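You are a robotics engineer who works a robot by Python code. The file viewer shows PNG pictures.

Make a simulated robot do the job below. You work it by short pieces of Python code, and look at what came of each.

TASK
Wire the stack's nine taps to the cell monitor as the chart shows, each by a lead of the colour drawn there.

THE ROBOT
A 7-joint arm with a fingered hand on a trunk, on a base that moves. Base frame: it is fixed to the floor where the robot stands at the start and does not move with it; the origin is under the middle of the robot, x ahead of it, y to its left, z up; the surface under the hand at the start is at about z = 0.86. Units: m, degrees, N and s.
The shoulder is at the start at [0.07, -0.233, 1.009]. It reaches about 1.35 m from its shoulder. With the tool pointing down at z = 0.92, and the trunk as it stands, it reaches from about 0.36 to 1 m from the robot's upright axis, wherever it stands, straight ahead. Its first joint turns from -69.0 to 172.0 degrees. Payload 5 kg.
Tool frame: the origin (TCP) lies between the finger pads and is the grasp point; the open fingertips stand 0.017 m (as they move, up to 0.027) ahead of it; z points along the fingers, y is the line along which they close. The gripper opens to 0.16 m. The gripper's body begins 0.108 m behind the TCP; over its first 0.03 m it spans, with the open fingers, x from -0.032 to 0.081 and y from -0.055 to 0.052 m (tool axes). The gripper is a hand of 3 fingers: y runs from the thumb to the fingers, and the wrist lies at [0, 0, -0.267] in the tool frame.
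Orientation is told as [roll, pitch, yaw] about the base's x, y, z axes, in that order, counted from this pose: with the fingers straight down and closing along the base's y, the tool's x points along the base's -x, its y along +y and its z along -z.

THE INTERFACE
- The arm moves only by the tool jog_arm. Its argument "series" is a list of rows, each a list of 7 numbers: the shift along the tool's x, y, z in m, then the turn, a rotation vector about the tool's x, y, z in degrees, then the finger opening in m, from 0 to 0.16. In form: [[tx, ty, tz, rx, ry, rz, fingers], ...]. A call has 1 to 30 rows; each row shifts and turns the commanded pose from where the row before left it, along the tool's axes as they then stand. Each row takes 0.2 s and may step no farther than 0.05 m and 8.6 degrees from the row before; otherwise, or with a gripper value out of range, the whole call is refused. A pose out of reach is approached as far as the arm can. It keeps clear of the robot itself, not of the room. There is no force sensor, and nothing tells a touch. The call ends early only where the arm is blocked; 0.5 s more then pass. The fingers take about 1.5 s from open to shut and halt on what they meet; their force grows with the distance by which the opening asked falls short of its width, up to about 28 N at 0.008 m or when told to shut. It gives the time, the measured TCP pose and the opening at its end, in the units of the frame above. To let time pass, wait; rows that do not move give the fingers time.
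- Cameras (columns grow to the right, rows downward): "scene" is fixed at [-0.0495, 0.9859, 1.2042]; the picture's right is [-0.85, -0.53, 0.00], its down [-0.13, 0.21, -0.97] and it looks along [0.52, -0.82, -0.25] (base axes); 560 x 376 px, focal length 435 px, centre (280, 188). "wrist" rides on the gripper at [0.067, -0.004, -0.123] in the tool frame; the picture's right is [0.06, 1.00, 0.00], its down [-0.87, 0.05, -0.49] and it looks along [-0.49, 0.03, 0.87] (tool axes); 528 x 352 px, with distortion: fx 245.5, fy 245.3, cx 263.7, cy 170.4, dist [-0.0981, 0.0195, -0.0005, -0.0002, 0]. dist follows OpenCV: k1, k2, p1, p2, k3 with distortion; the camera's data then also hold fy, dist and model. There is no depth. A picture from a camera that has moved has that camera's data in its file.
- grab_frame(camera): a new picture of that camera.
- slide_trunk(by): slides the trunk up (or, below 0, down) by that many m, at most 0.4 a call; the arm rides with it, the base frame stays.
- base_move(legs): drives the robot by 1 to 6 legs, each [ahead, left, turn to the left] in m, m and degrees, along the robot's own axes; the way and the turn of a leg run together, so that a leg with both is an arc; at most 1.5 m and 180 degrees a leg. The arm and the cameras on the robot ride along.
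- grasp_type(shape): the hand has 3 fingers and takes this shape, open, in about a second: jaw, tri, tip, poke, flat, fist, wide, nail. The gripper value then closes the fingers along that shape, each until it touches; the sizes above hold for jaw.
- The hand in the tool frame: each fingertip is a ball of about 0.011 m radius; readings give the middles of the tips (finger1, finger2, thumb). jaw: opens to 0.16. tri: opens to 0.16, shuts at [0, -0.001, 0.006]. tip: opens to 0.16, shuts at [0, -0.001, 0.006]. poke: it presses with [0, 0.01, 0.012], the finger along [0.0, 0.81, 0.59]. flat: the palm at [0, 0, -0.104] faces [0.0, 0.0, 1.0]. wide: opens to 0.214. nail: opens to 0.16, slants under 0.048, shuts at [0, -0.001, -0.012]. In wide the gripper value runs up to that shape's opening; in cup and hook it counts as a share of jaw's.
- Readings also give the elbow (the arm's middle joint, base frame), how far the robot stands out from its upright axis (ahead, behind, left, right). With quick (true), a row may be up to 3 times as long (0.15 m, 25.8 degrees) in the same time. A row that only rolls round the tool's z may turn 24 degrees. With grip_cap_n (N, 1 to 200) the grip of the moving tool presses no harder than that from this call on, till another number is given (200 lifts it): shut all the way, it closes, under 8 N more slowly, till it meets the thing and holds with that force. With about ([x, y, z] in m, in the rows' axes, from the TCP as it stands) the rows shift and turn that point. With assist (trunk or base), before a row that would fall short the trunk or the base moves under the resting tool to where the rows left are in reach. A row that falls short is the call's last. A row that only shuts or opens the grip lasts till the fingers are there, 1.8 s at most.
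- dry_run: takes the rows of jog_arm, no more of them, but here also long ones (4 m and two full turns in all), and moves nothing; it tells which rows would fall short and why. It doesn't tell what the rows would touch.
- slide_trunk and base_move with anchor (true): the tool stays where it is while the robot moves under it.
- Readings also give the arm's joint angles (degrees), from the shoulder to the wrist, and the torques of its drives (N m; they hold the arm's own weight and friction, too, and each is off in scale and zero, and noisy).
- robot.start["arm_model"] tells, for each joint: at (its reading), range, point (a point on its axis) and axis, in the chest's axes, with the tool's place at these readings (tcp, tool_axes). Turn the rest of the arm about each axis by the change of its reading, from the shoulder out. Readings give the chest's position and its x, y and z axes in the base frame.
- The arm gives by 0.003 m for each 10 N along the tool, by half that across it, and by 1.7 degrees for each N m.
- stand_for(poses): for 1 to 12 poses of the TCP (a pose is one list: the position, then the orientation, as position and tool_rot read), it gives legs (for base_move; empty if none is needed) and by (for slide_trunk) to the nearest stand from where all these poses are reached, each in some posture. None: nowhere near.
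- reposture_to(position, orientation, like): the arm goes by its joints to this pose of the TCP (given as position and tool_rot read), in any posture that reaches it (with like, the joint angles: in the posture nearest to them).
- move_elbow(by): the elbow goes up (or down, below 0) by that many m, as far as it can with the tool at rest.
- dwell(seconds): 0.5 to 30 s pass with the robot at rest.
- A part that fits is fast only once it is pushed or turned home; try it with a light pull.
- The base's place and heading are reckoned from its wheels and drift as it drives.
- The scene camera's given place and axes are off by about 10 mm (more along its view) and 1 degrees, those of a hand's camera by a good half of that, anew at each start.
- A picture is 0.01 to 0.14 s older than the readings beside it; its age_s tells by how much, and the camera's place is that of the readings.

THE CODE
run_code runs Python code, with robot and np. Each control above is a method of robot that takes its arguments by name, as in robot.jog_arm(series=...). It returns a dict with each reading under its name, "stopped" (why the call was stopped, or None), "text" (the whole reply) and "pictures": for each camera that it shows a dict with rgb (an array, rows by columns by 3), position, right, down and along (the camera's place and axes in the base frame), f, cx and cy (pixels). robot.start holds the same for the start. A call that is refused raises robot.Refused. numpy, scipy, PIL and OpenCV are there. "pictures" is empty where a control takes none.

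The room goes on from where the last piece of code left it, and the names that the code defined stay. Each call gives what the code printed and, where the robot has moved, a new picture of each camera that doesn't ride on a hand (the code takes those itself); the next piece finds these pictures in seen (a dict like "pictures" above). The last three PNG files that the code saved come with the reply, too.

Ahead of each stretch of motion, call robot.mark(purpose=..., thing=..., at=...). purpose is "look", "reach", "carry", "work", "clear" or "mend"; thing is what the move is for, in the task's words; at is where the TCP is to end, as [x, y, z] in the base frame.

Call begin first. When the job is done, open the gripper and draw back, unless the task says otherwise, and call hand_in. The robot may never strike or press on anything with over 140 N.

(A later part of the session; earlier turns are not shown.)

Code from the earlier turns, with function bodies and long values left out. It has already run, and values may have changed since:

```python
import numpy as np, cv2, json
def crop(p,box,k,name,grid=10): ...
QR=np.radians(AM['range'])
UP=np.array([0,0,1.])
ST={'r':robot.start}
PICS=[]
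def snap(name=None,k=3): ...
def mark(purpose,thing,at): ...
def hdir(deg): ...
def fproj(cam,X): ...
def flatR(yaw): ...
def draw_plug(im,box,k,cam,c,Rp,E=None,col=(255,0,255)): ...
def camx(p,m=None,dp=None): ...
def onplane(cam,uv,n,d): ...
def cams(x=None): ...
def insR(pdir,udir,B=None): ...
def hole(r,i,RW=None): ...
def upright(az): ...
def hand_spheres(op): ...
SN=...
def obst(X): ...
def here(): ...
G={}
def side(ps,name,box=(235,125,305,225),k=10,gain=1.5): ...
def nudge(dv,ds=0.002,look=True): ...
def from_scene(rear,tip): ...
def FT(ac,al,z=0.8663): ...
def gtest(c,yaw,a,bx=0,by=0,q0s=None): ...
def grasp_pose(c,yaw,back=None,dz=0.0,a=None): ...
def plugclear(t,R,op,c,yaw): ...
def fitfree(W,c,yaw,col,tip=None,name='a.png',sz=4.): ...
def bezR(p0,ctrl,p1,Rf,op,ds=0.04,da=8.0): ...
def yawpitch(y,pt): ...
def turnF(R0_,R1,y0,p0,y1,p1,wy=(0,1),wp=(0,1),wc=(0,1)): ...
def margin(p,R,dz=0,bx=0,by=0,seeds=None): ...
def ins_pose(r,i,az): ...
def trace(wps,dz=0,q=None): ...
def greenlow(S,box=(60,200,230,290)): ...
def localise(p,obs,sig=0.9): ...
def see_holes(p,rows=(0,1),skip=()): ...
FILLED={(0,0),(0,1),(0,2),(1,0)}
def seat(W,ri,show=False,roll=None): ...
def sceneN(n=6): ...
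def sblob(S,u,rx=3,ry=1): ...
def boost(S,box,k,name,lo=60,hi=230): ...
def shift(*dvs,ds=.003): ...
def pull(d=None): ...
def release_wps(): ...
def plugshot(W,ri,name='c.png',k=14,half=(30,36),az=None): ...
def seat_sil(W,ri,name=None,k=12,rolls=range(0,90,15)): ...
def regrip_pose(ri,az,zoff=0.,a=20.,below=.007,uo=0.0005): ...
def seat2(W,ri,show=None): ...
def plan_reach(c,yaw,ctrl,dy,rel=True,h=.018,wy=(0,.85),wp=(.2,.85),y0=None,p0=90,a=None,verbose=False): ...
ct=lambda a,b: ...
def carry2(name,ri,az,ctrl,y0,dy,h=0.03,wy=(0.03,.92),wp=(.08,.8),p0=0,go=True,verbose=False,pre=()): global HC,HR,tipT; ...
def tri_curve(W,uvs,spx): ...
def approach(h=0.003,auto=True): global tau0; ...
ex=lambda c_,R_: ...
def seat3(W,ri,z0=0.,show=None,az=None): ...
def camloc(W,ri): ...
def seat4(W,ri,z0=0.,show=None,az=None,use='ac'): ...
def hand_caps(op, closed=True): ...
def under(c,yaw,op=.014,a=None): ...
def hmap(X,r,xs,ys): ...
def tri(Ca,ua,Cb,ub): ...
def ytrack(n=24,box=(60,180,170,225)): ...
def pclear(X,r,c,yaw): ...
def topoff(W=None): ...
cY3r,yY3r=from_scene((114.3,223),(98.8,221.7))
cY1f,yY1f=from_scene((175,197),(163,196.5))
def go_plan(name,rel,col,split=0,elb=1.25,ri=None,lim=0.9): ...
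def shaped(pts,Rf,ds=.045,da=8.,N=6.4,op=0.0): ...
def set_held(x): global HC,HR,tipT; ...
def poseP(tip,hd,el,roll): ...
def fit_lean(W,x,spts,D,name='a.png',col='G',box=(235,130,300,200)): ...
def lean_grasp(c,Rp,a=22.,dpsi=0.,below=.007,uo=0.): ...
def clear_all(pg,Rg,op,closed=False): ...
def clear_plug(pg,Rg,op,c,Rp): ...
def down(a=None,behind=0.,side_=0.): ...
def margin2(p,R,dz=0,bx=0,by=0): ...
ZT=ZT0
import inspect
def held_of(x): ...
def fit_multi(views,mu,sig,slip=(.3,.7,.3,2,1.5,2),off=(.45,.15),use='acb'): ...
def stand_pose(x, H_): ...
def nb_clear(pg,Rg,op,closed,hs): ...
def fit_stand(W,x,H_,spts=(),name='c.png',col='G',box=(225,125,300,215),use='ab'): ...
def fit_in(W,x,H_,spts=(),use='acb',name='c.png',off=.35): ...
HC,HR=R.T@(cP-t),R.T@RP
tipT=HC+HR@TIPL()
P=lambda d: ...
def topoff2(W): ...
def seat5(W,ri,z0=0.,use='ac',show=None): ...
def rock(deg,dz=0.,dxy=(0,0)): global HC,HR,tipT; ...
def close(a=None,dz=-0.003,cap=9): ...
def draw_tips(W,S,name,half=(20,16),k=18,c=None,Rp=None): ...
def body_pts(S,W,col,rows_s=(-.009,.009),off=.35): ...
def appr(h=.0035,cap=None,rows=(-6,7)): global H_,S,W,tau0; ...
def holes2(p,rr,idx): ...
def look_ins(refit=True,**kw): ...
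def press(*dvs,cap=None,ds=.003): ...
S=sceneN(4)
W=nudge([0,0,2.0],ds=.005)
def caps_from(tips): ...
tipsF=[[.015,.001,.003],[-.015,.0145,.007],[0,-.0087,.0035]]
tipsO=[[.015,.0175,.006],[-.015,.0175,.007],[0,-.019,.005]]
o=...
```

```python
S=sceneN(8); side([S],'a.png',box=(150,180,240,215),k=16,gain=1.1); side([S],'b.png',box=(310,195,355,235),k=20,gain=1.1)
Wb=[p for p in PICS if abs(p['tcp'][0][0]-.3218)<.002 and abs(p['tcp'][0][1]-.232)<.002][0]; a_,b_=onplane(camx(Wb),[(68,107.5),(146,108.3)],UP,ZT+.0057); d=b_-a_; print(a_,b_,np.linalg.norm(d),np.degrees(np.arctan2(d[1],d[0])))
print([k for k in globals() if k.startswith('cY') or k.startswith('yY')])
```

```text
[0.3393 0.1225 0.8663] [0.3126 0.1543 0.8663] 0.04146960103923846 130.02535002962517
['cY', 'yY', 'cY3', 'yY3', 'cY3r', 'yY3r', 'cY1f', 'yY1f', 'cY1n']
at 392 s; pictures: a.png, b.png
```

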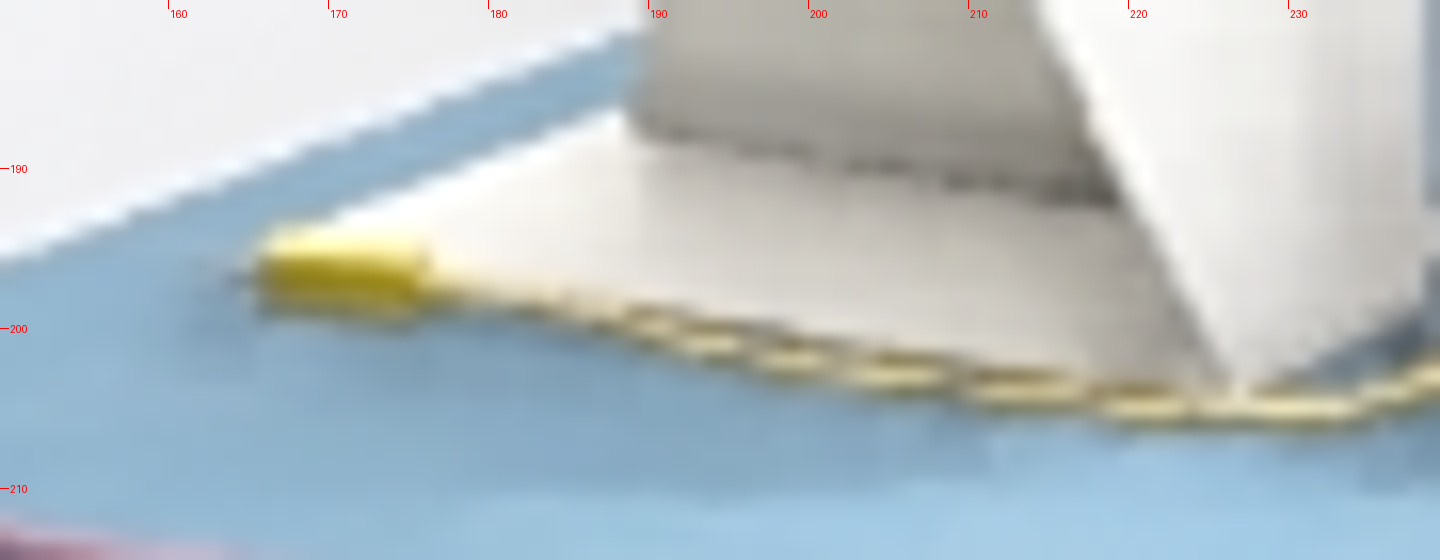

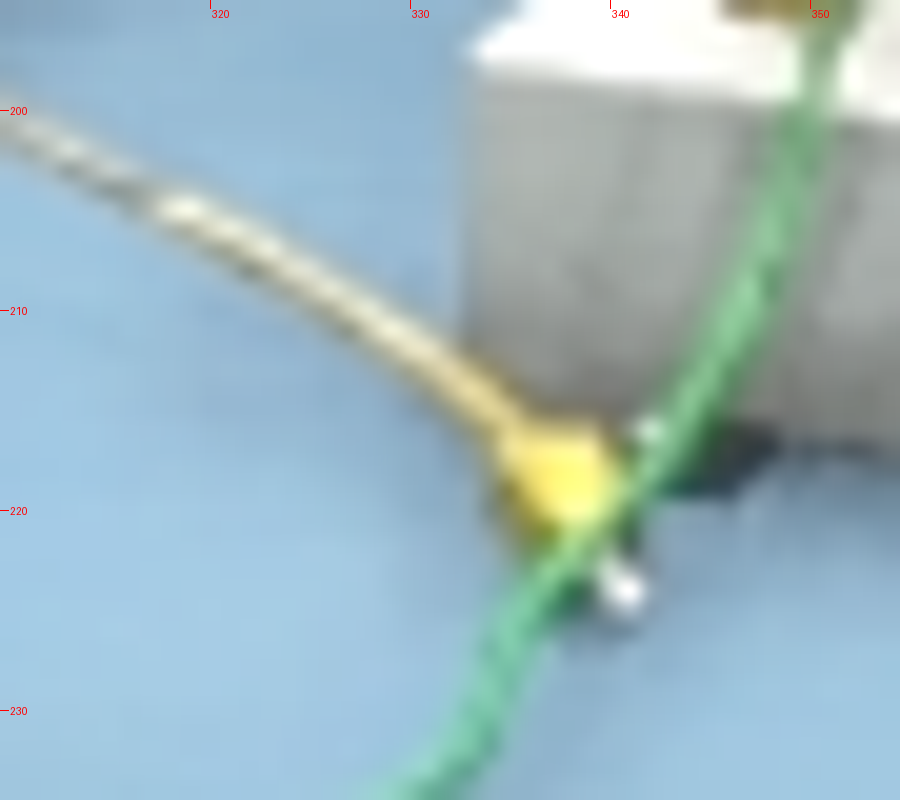

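```python
yY1n=130.; cY1n=(a_+b_)/2-hdir(yY1n)*.008; print(cY1n,cY1f,yY1f)
def full_clear(pg,Rg,op=.014,closed=False):
    S_=caps_from(tipsF if closed else [[.015,op/2+.0105,.006],[-.015,op/2+.0105,.007],[0,-op/2-.012,.005]]); X=pg+S_[:,:3]@Rg.T; r=S_[:,3]
    H2=hand_spheres(op); X2=pg+H2[:,:3]@Rg.T; keep=H2[:,2]<-.07; X=np.r_[X,X2[keep],[pg-Rg[:,2]*.267],[pg-Rg[:,2]*.21]]; r=np.r_[r,H2[keep,3],.06,.05]
    o={k:round(float((d-r).min())*1e3) for k,d in obst(X).items() if k!='table'}; pl=9
    for ri in FILLED:
        d=X-hole(*ri); r_=np.hypot(d[:,0],d[:,1]); pl=min(pl,min((np.hypot(np.maximum(r_-rad,0),np.maximum(d[:,2]-top,0))-r).min() for rad,top in((.007,.027),(.0035,.04))))
    o['plugs']=round(pl*1e3); return o
for a in (30,40,50,60):
    for y in (130,145,160):
        pg,Rg=grasp_pose(cY1n,y,a=a); print(a,y,full_clear(pg,Rg),margin2(pg,Rg))
print(hand_spheres(.014).round(3),SN)
```

```text
[0.3311 0.1323 0.8663] [0.7759 0.2121 0.8663] 25.935781894449345
30 130 {'stack': -1, 'mon': -43, 'chart': 151, 'plugs': -16} (28, [67, 48, -90, 113, -56, 35, 83])
30 145 {'stack': -22, 'mon': -30, 'chart': 107, 'plugs': -19} (24, [77, 39, -102, 106, -60, 44, 71])
30 160 {'stack': -30, 'mon': -17, 'chart': 74, 'plugs': -57} (20, [86, 29, -114, 101, -64, 52, 58])
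40 130 {'stack': 35, 'mon': -34, 'chart': 181, 'plugs': -16} (27, [71, 47, -92, 117, -57, 26, 87])
40 145 {'stack': 13, 'mon': -30, 'chart': 142, 'plugs': -6} (23, [80, 40, -102, 111, -61, 34, 76])
40 160 {'stack': 5, 'mon': -18, 'chart': 113, 'plugs': -10} (20, [87, 31, -111, 106, -64, 41, 63])
50 130 {'stack': 61, 'mon': -28, 'chart': 212, 'plugs': -16} (23, [76, 45, -95, 121, -59, 17, 93])
50 145 {'stack': 46, 'mon': -27, 'chart': 180, 'plugs': -9} (22, [83, 39, -103, 117, -62, 25, 81])
50 160 {'stack': 35, 'mon': -18, 'chart': 155, 'plugs': 10} (20, [89, 31, -110, 112, -64, 31, 68])
60 130 {'stack': 76, 'mon': -21, 'chart': 236, 'plugs': -16} (19, [82, 42, -99, 125, -61, 9, 99])
60 145 {'stack': 66, 'mon': -21, 'chart': 218, 'plugs': -12} (21, [86, 37, -104, 121, -63, 16, 86])
60 160 {'stack': 60, 'mon': -21, 'chart': 199, 'plugs': 7} (20, [91, 31, -110, 118, -64, 21, 74])
[[ 0.    -0.018  0.005  0.012]
 [ 0.    -0.03  -0.02   0.015]
 [ 0.    -0.053 -0.055  0.018]
 [ 0.    -0.042 -0.085  0.016]
 [ 0.015  0.018  0.006  0.01 ]
 [ 0.015  0.037 -0.011  0.013]
 [ 0.015  0.058 -0.04   0.015]
 [ 0.015  0.048 -0.075  0.015]
 [-0.015  0.018  0.006  0.01 ]
 [-0.015  0.037 -0.011  0.013]
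 [-0.015  0.058 -0.04   0.015]
 [-0.015  0.048 -0.075  0.015]
 [ 0.     0.022 -0.125  0.033]
 [ 0.    -0.022 -0.125  0.033]
 [ 0.     0.    -0.15   0.038]
 [-0.025  0.025 -0.135  0.016]
 [ 0.067 -0.002 -0.127  0.022]
 [ 0.     0.    -0.19   0.036]
 [ 0.     0.    -0.225  0.036]
 [ 0.     0.    -0.267  0.047]] ['th', 'thD', 'thP', 'thM', 'f1', 'f1D', 'f1P', 'f1M', 'f2', 'f2D', 'f2P', 'f2M', 'palm', 'palm', 'palm', 'box', 'cam', 'w', 'w', 'j6', 'j5', 'fa', 'fa', 'fa', 'fa', 'elb']
at 392 s; pictures: none, as the robot has not moved
```

```python
W=snap('a.png',3); localise(W,holes2(W,1,range(9))); side([S],'b.png',box=(220,150,360,230),k=11,gain=1.1)
Wr=G['Wrel']; crop(Wr,(0,0,528,352),3,'c.png',grid=20)
```

```text
holes [(1, 6), (1, 7)] dp [-0.29  1.36 -0.13  0.    0.   -0.  ] res 0.1
at 392 s; pictures: a.png, b.png, c.png
```

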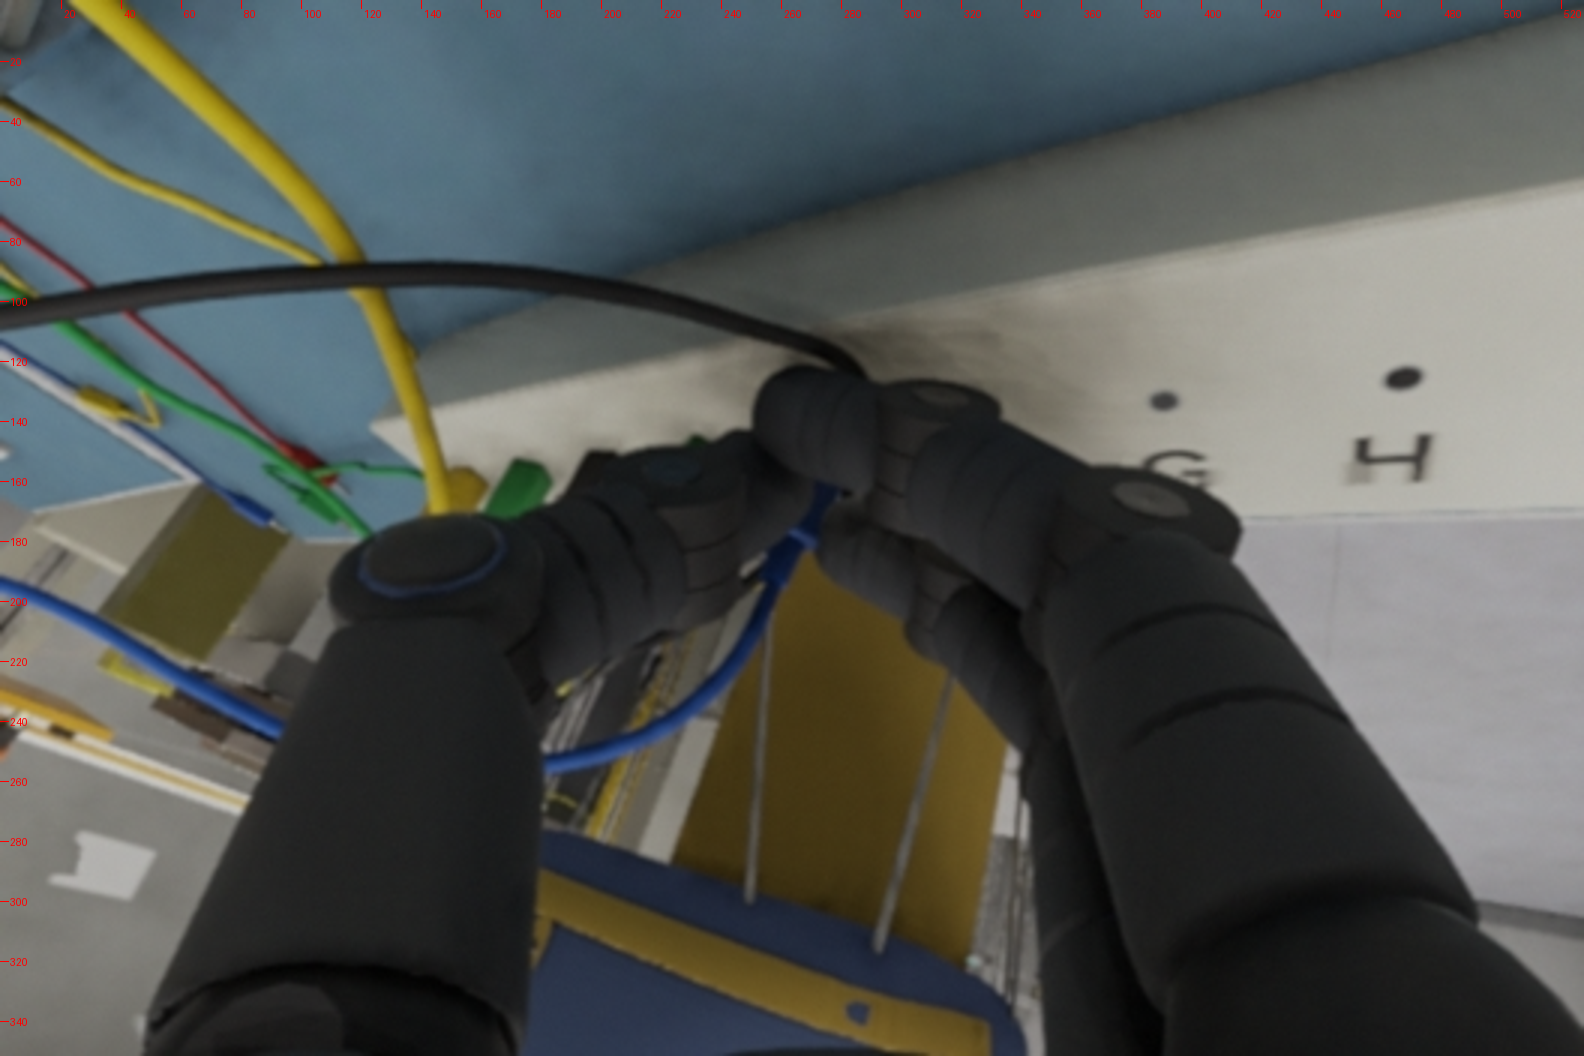

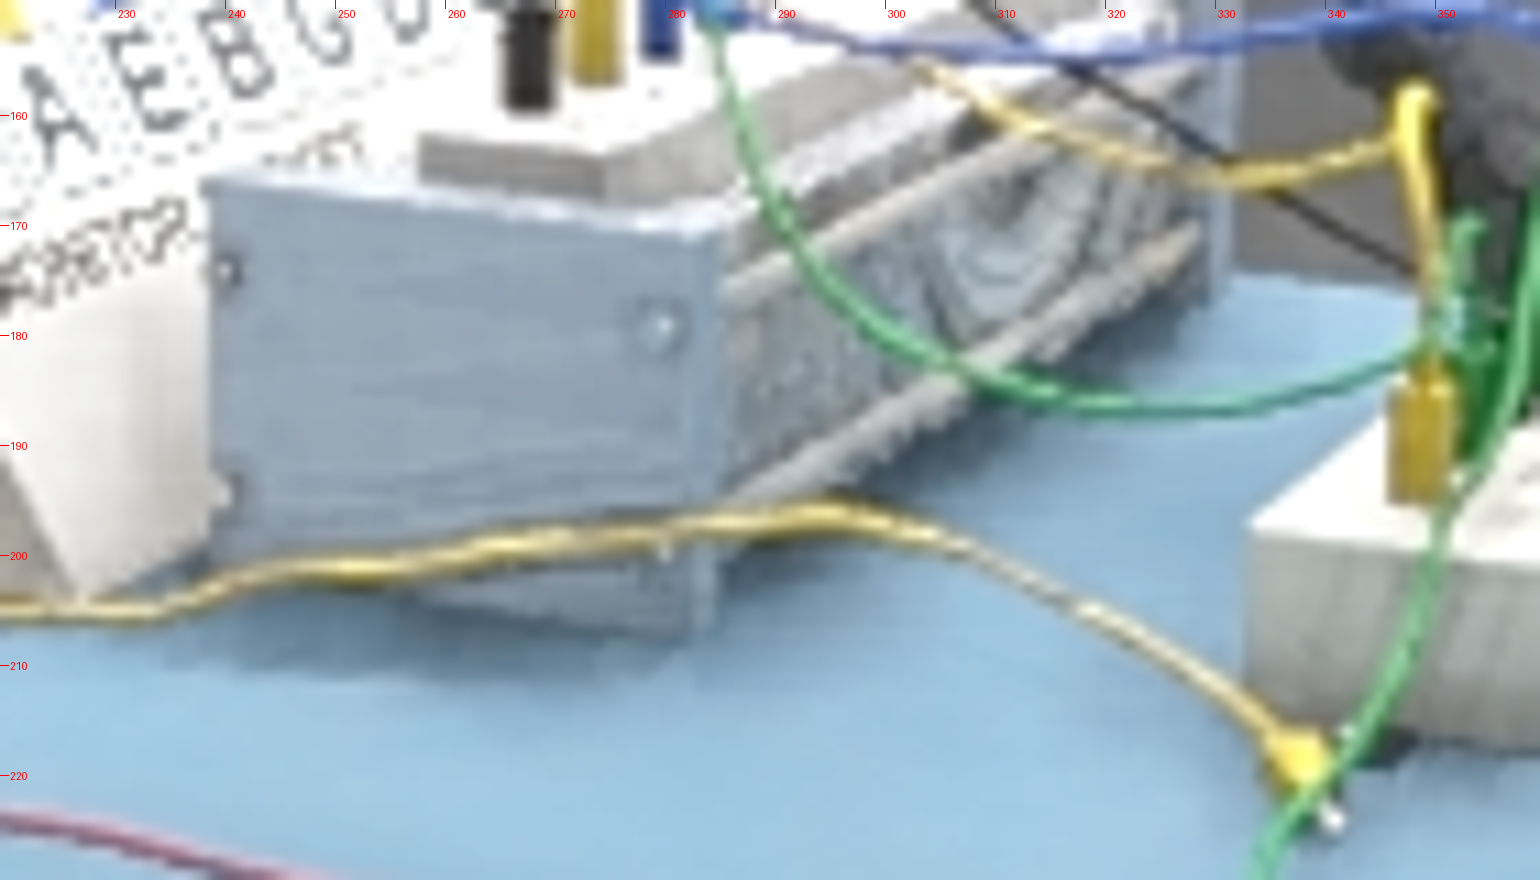

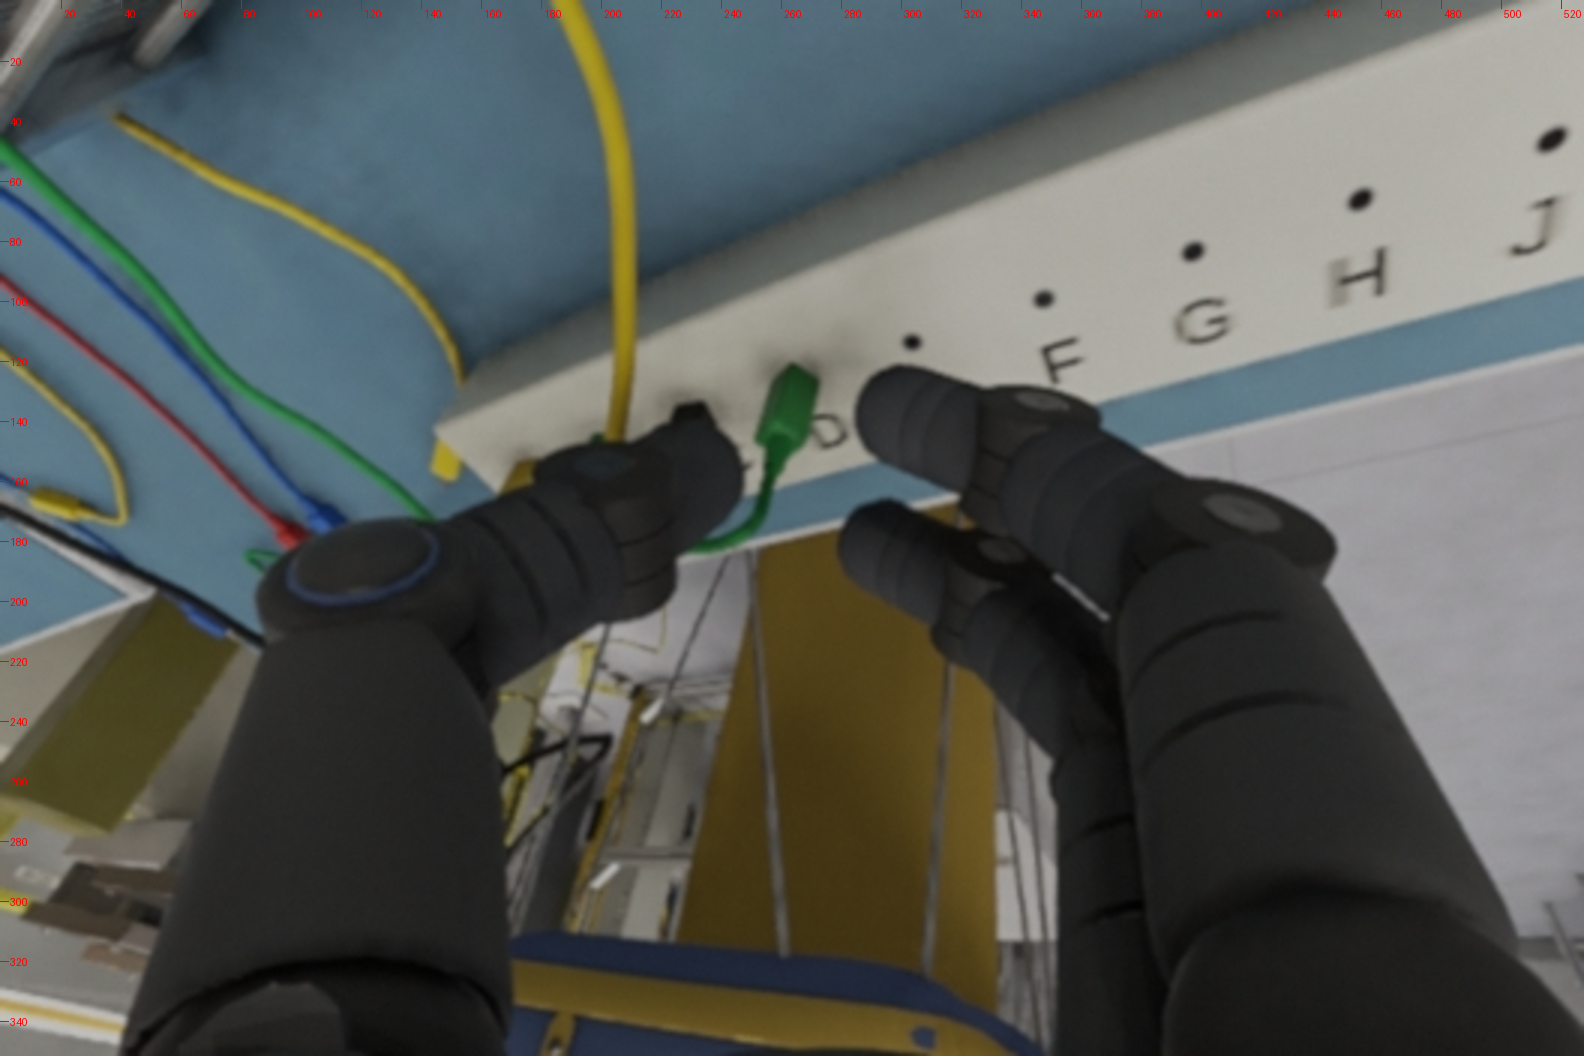

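```python
spY=[(245,201),(255,201),(265,199),(280,197.7),(294,196),(305,198.5),(318,204.5),(330,212),(335,216)]
XY=tri_curve(Wr,[(38,39),(56,49),(74,60),(98,71),(120,82),(135,93),(147,108),(153,122)],spY); print(np.round(XY,3))
spG=[(284,152),(286,160),(290,169),(297,177),(307,182.5),(318,186),(330,186.5),(340,184.5),(348,181)]
XG=tri_curve(Wr,[(0,48),(20,67),(45,90),(62,110),(80,128),(105,143),(125,157),(140,170)],spG); print(np.round(XG,3))
print(np.round(onplane(cams(),[(180,198),(195,201),(210,203.5),(225,205),(233,205)],UP,ZT+.0016),3))
print(np.round(onplane(cams(),[(135,210),(170,216),(200,221),(225,225),(250,231),(280,238),(305,242)],UP,ZT+.0016),3))
print([FT(a,b) for a,b in ((-.066,-.042),(.065,-.042),(-.191,-.028),(-.26,-.028),(.071,-.087))])
```

```text
(38, 39) [-0.065 -0.043  0.89 ] 0.2
(56, 49) [-0.079 -0.033  0.891] 0.1
(74, 60) [-0.095 -0.026  0.892] 0.2
(98, 71) [-0.113 -0.018  0.887] 0.1
(120, 82) [-0.132 -0.014  0.88 ] 0.2
(135, 93) [-0.149 -0.013  0.875] 0.2
(147, 108) [-0.17  -0.021  0.869] 0.1
(153, 122) [-0.188 -0.033  0.866] 0.1
[[0.489 0.116 0.89 ]
 [0.476 0.105 0.891]
 [0.462 0.096 0.892]
 [0.444 0.086 0.887]
 [0.426 0.08  0.88 ]
 [0.409 0.077 0.875]
 [0.387 0.083 0.869]
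 [0.368 0.092 0.866]]
(0, 48) [-0.069 -0.     0.95 ] 0.1
(20, 67) [-0.081 -0.01   0.944] 0.1
(45, 90) [-0.1   -0.021  0.938] 0.1
(62, 110) [-0.119 -0.032  0.935] 0.1
(80, 128) [-0.139 -0.038  0.932] 0.2
(105, 143) [-0.163 -0.035  0.929] 0.1
(125, 157) [-0.185 -0.029  0.93 ] 0.1
(140, 170) [-0.202 -0.022  0.934] 0.1
[[0.49  0.074 0.95 ]
 [0.477 0.082 0.944]
 [0.456 0.091 0.938]
 [0.437 0.099 0.935]
 [0.416 0.103 0.932]
 [0.392 0.097 0.929]
 [0.372 0.089 0.93 ]
 [0.355 0.08  0.934]]
[[0.761 0.198 0.862]
 [0.709 0.196 0.862]
 [0.662 0.19  0.862]
 [0.622 0.178 0.862]
 [0.605 0.167 0.862]]
[[0.779 0.331 0.862]
 [0.676 0.316 0.862]
 [0.594 0.302 0.862]
 [0.53  0.291 0.862]
 [0.462 0.29  0.862]
 [0.387 0.287 0.862]
 [0.334 0.277 0.862]]
[array([0.4882, 0.1154, 0.8663]), array([0.6183, 0.1303, 0.8663]), array([0.3656, 0.0872, 0.8663]), array([0.2971, 0.0793, 0.8663]), array([0.6191, 0.1757, 0.8663])]
at 392 s; pictures: none, as the robot has not moved
```

```python
side([S],'a.png',box=(90,208,135,235),k=24,gain=1.0); side([S],'b.png',box=(215,225,285,285),k=14,gain=1.0)
print(cY3r,yY3r,fproj(cams(),[cY3r-hdir(yY3r)*.0135,cY3r+hdir(yY3r)*.0295]))
cY3l,yY3l=from_scene((249,267.3),(225.3,270.8)); print(cY3l,yY3l)
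plan_reach(cY3r,yY3r,lambda a,b:[a+[.03,0,.17],a+[.13,.15,.2],b+[-.12,-.03,.22]],+1,rel=True,y0=-55,p0=90,wy=(.15,.9),wp=(.25,.9),verbose=True)
```

```text
[0.7448 0.4288 0.8663] 20.99130856940984 [[115.3177 223.0854]
 [ 97.7982 221.616 ]]
len 0.0419
[0.3633 0.4489 0.8663] 52.0051124146545
{'stack': (0.097, 'cam'), 'mon': (0.067, 'f1'), 'chart': (0.107, 'f1D'), 'table': (0.003, 'thP')} ik 0.0 [  96.   -4. -130.   92.  -26.  -52. -150.]
3 22 every row is in reach
[ 0.39 -0.12  1.  ] [ 110.   62. -118.  120.  -65.   35.  -99.] el [ 0.2  -0.56  1.41] 0.0
[ 0.4  -0.11  1.04] [ 111.   61. -115.  119.  -67.   37.  -97.] el [ 0.2  -0.56  1.42] 0.0
[ 0.41 -0.09  1.07] [ 112.   59. -113.  118.  -69.   40.  -95.] el [ 0.22 -0.55  1.44] 0.0
[ 0.43 -0.07  1.09] [ 113.   56. -111.  116.  -69.   42.  -95.] el [ 0.24 -0.52  1.45] 0.0
[ 0.45 -0.03  1.11] [ 114.   50. -111.  113.  -70.   44.  -98.] el [ 0.28 -0.49  1.47] 0.0
[ 0.47 -0.    1.12] [ 115.   44. -111.  111.  -71.   44. -100.] el [ 0.31 -0.45  1.5 ] 0.0
[0.48 0.03 1.13] [ 117.   38. -112.  110.  -71.   41. -101.] el [ 0.34 -0.4   1.53] 0.0
[0.5  0.07 1.13] [ 119.   32. -113.  110.  -71.   37. -102.] el [ 0.36 -0.35  1.56] 0.0
[0.52 0.1  1.13] [ 120.   26. -113.  109.  -70.   32. -102.] el [ 0.38 -0.3   1.58] 0.0
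[0.53 0.14 1.12] [ 121.   21. -114.  109.  -69.   27. -103.] el [ 0.39 -0.25  1.6 ] 0.0
[0.55 0.17 1.11] [ 122.   16. -115.  109.  -68.   21. -104.] el [ 0.39 -0.21  1.61] 0.0
[0.56 0.2  1.11] [ 122.   12. -116.  109.  -67.   15. -105.] el [ 0.4  -0.16  1.61] 0.0
[0.58 0.24 1.09] [ 122.    8. -116.  109.  -66.    8. -105.] el [ 0.41 -0.13  1.61] 0.0
[0.59 0.27 1.08] [ 121.    5. -117.  108.  -65.   -0. -107.] el [ 0.41 -0.09  1.61] 0.0
[0.61 0.3  1.06] [ 119.    2. -118.  108.  -64.   -9. -108.] el [ 0.42 -0.06  1.59] 0.0
[0.63 0.33 1.05] [ 117.   -1. -119.  108.  -63.  -19. -111.] el [ 0.43 -0.04  1.57] 0.0
[0.64 0.35 1.03] [ 114.   -2. -120.  107.  -60.  -29. -114.] el [ 0.44 -0.03  1.54] 0.0
[0.66 0.38 1.  ] [ 110.   -3. -122.  106.  -56.  -39. -121.] el [ 0.45 -0.02  1.5 ] 0.0
[0.68 0.4  0.97] [ 105.   -2. -124.  104.  -46.  -49. -131.] el [ 0.47 -0.03  1.46] 0.0
[0.7  0.42 0.94] [ 102.   -2. -127.  101.  -36.  -53. -140.] el [ 0.47 -0.03  1.43] 0.0
[0.71 0.43 0.91] [ 100.   -4. -129.   96.  -31.  -52. -144.] el [ 0.48 -0.02  1.4 ] 0.0
[0.72 0.43 0.89] [  98.   -4. -130.   94.  -29.  -52. -146.] el [ 0.48 -0.01  1.39] 0.0
at 392 s; pictures: scene, a.png, b.png
```

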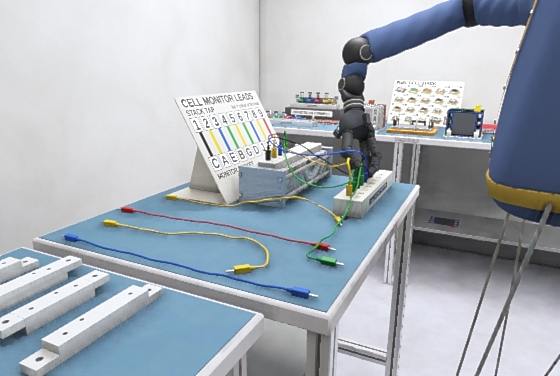

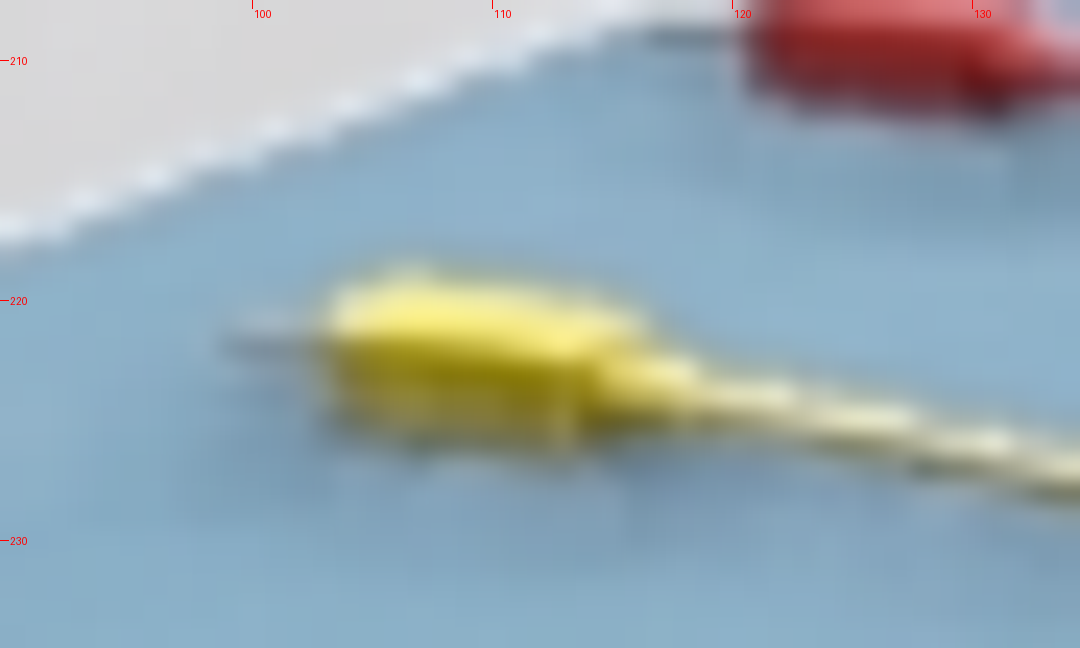

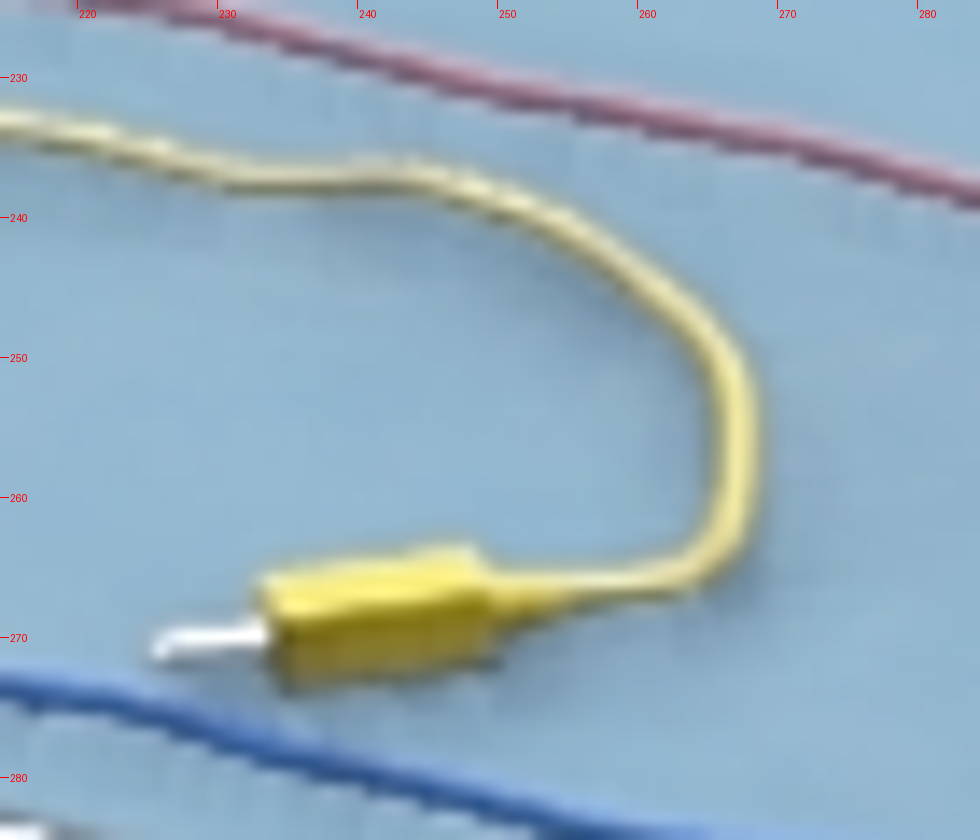

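```python
src=inspect.getsource(go_plan).replace("localise(W,see_holes(W))","localise(W,see_holes(W))").replace("run(rows_to(pre,start=here()),False)","run(rows_to(pre,start=here()),False,grip_cap_n=200)"); exec(src); GO_SRC=src
print(np.degrees(QR).round().tolist())
W=go_plan('yellow lead, far plug','blue lead plug in socket E','Y',split=0,ri=(1,4)); crop(G['Wrel'],(0,0,528,352),2,'c.png',grid=20)
```

```text
[[-66.0, 170.0], [-23.0, 147.0], [-147.0, 147.0], [2.0, 144.0], [-84.0, 84.0], [-115.0, 115.0], [-172.0, 172.0]]
holes [(1, 6), (1, 7), (1, 8)] dp [ 0.11  0.23 -0.4   0.01 -0.    0.01] res 0.3
(1, 4) z -1.54 roll -25 tilt -0.5 0.4 bias -0.01 n 27 score 0.21
NOT SURE - stopped
at 394 s; pictures: scene, c.png
```

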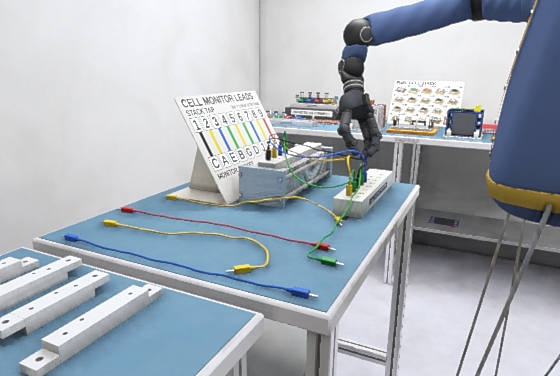

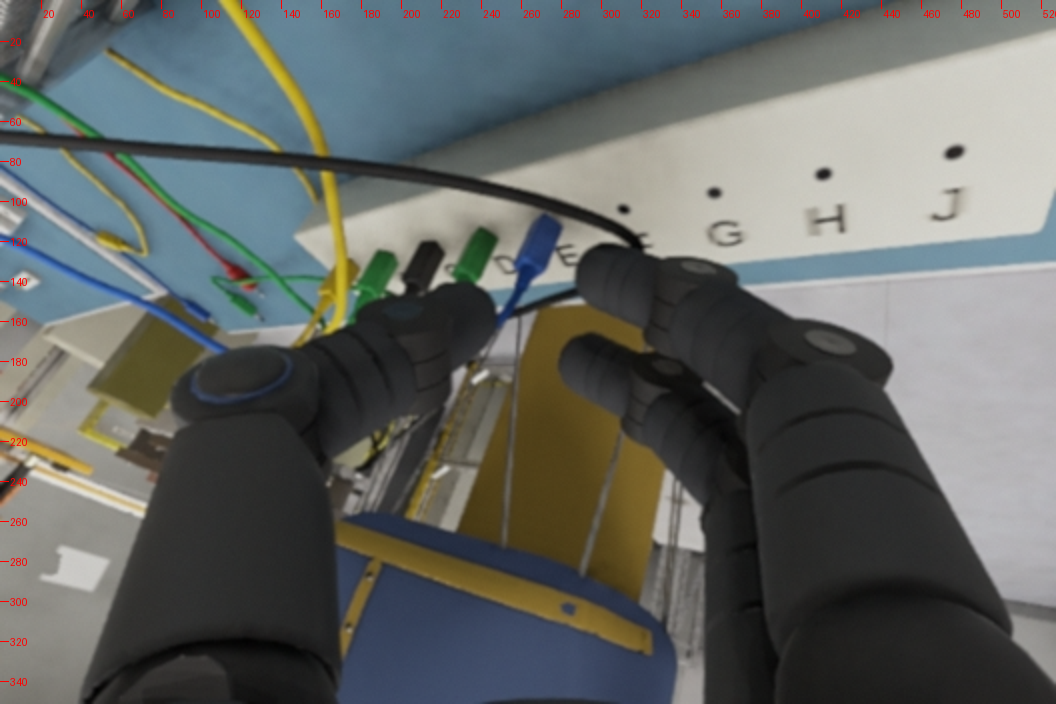

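```python
W=G['Wrel']; C=camx(W); box=np.array((215,90,300,165)); im=crop((255*np.clip(W['rgb']*1.3/255,0,1)**.8).astype(np.uint8),tuple(box),13,None)
draw_plug(im,box,13,C,hole(1,4)+[0,0,.0135],upright(-25)); draw_plug(im,box,13,C,hole(1,3)+[0,0,.0135],upright(32)); im.save('a.png')
S=sceneN(6); box=np.array((345,155,385,200)); im=crop(S,tuple(box),20,None,grid=5); draw_plug(im,box,20,cams(),hole(1,4)+[0,0,.0135],upright(-25)); im.save('b.png')
XK=tri_curve(W,[(160,82),(220,91),(270,103),(300,113),(318,123)],[(320,146),(335,152),(345,156),(356,160),(366,164),(372,166)])
```

```text
(160, 82) [-0.131  0.15   0.978] 0.1
(220, 91) [-0.152  0.168  0.966] 0.1
(270, 103) [-0.173  0.184  0.956] 0.1
(300, 113) [-0.191  0.193  0.949] 0.0
(318, 123) [-0.206  0.198  0.942] 0.1
at 394 s; pictures: a.png, b.png
```

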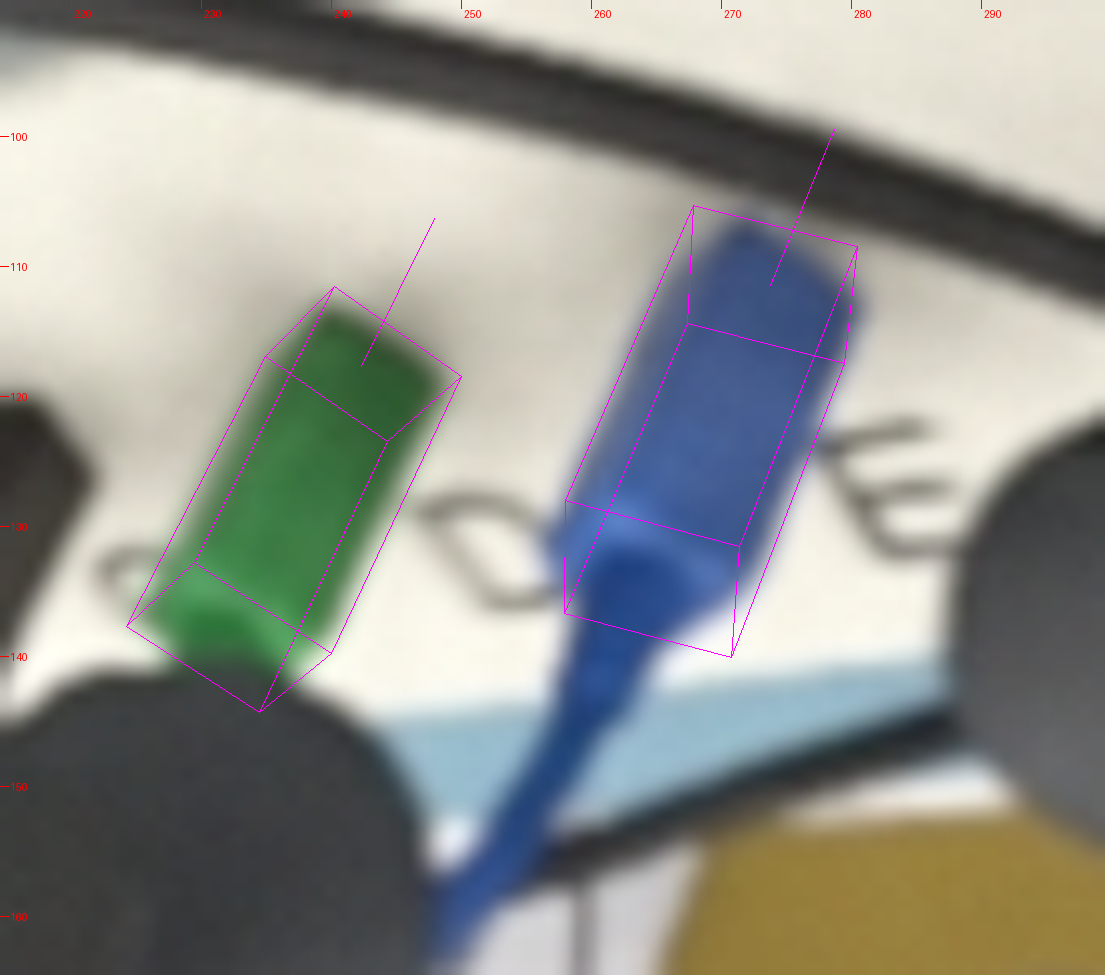

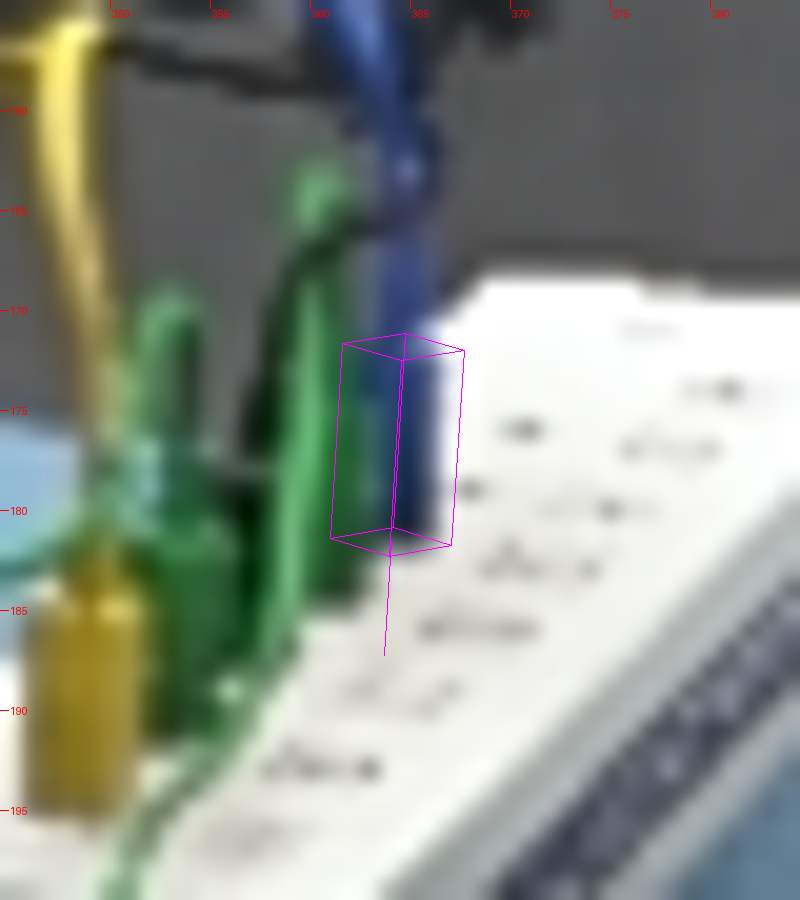

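```python
W=go_plan('yellow lead, far plug',None,'Y',split=0)
```

```text
t 399.1 stop None p [0.721, 0.4286, 0.8903] rot [43.3, 46.3, -106.6] op 0.0132 q [100.7, -6.3, -133.7, 94.7, -28.8, -51.2, -141.5]
elbow [0.4696, 0.0149, 1.4112]
plug [0.7423 0.4306 0.8663] 13.9 54 rms 0.54 tip [276.9953 134.1209]
at 399 s; pictures: scene, a.png, b.png
```

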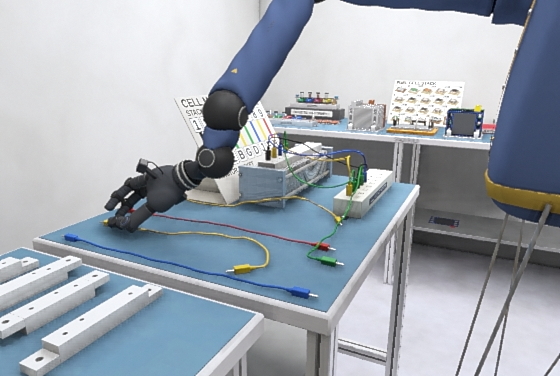

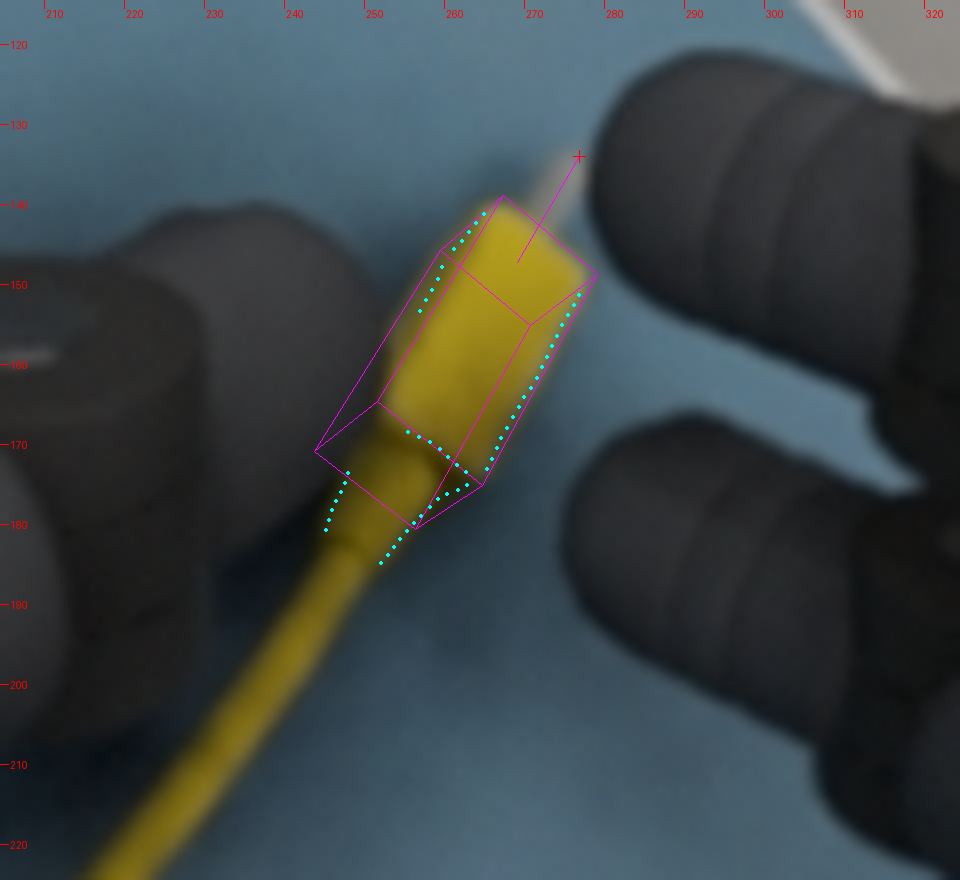

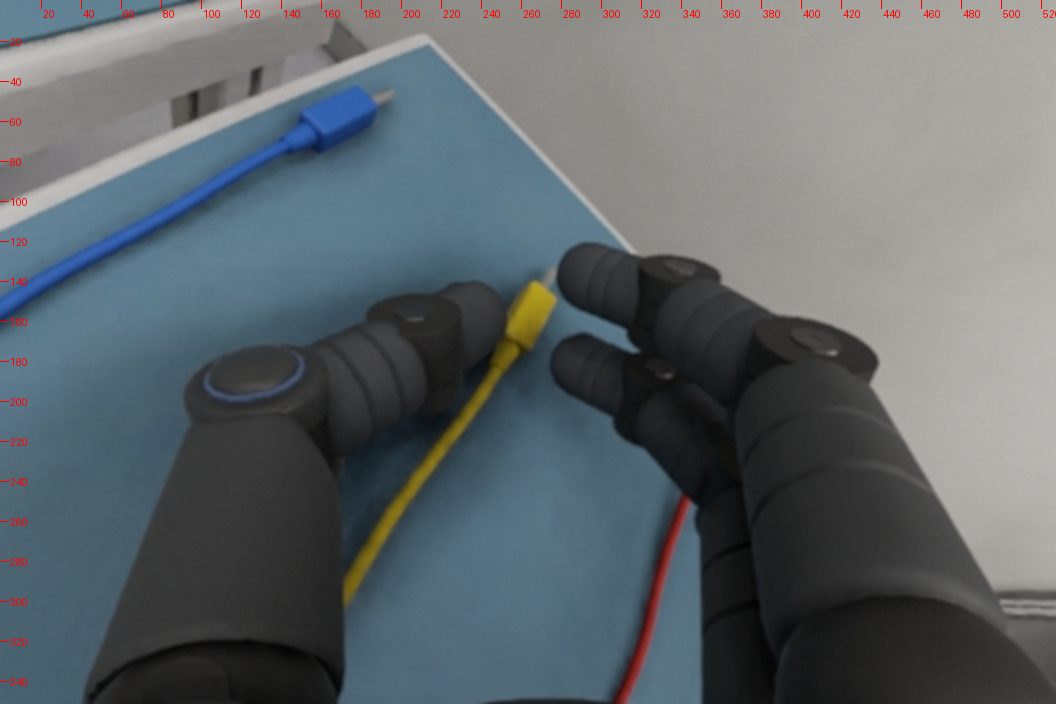

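```python
G['back']=.0075; mark('reach','yellow lead, far plug',grasp_pose(G['c'],G['yaw'])[0]); down()
t,R=here(); T=np.array(ST['r']['fingertips']); print(((t+T@R.T)[:,2]-ZT)*1e3, ((t+T@R.T-G['c'])@flatR(G['yaw'])*1e3).round(1))
```

```text
plug [0.7426 0.43   0.8663] 14.6 57 rms 0.41 tip [272.3535 140.063 ]
err (p,s,u) [1.1 1.4 2.2] F -1.9
[40.71   20.3123 13.8879] [[  8.2  -0.5  35. ]
 [ -4.5 -17.1  14.6]
 [ -8.8  21.5   8.2]]
at 400 s; pictures: scene, a.png
```

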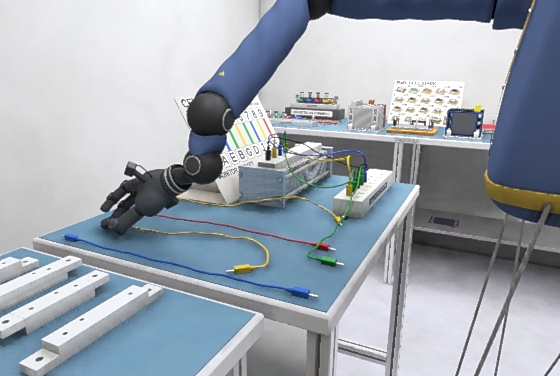

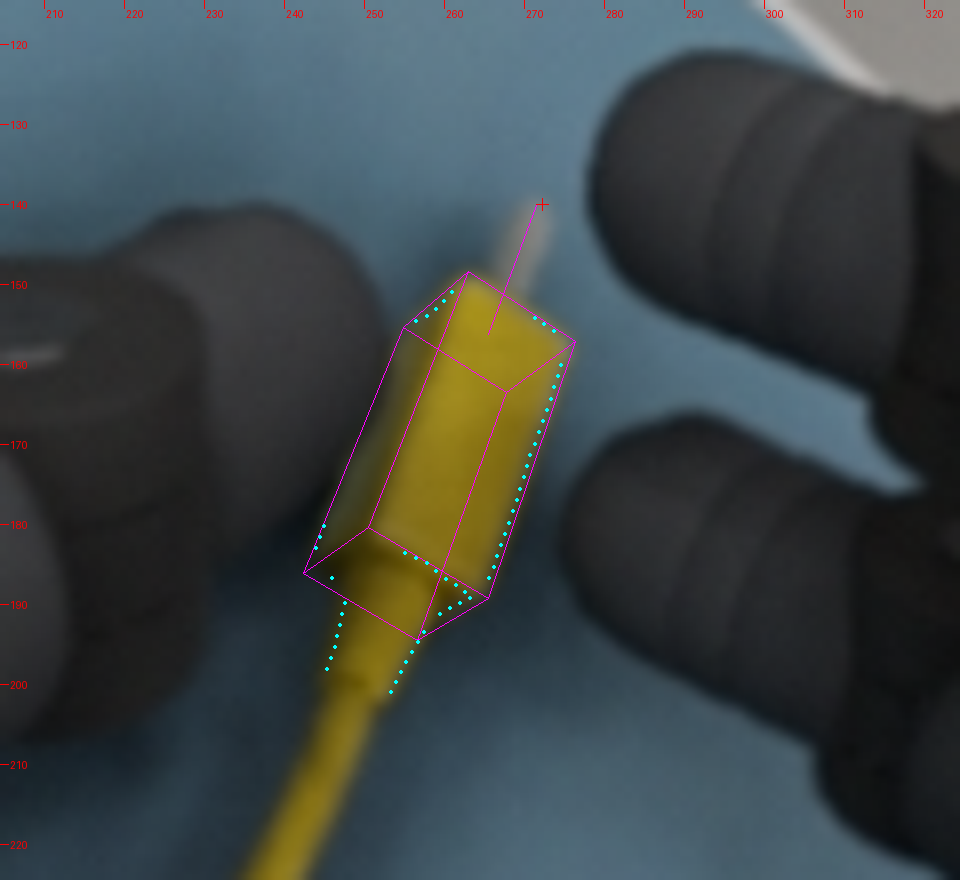

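```python
S0=sceneN(2); close(); W=G['Wc']; crop(W,(205,115,325,225),8,'a.png'); S3=sceneN(2); side([S0,S3],'b.png',box=(90,195,140,245),k=12,gain=1.2)
t,R=here(); T=np.array(ST['r']['fingertips']); print(((t+T@R.T-G['c'])@flatR(G['yaw'])*1e3).round(1))
```

```text
closed 0.005 [ 0.0151  0.0061  0.0033 -0.0145  0.0169  0.0054 -0.0004 -0.0086  0.0028] gap 29.3 F 13.3 h f1 f2 th [30.3 12.6 12.3] unmoved plug (p,s,u) [  7.7  -8.1 -12.3]
[[  3.1  11.1  24.6]
 [ -4.5 -14.    6.9]
 [ -7.8  15.1   6.6]]
at 401 s; pictures: scene, a.png, b.png
```

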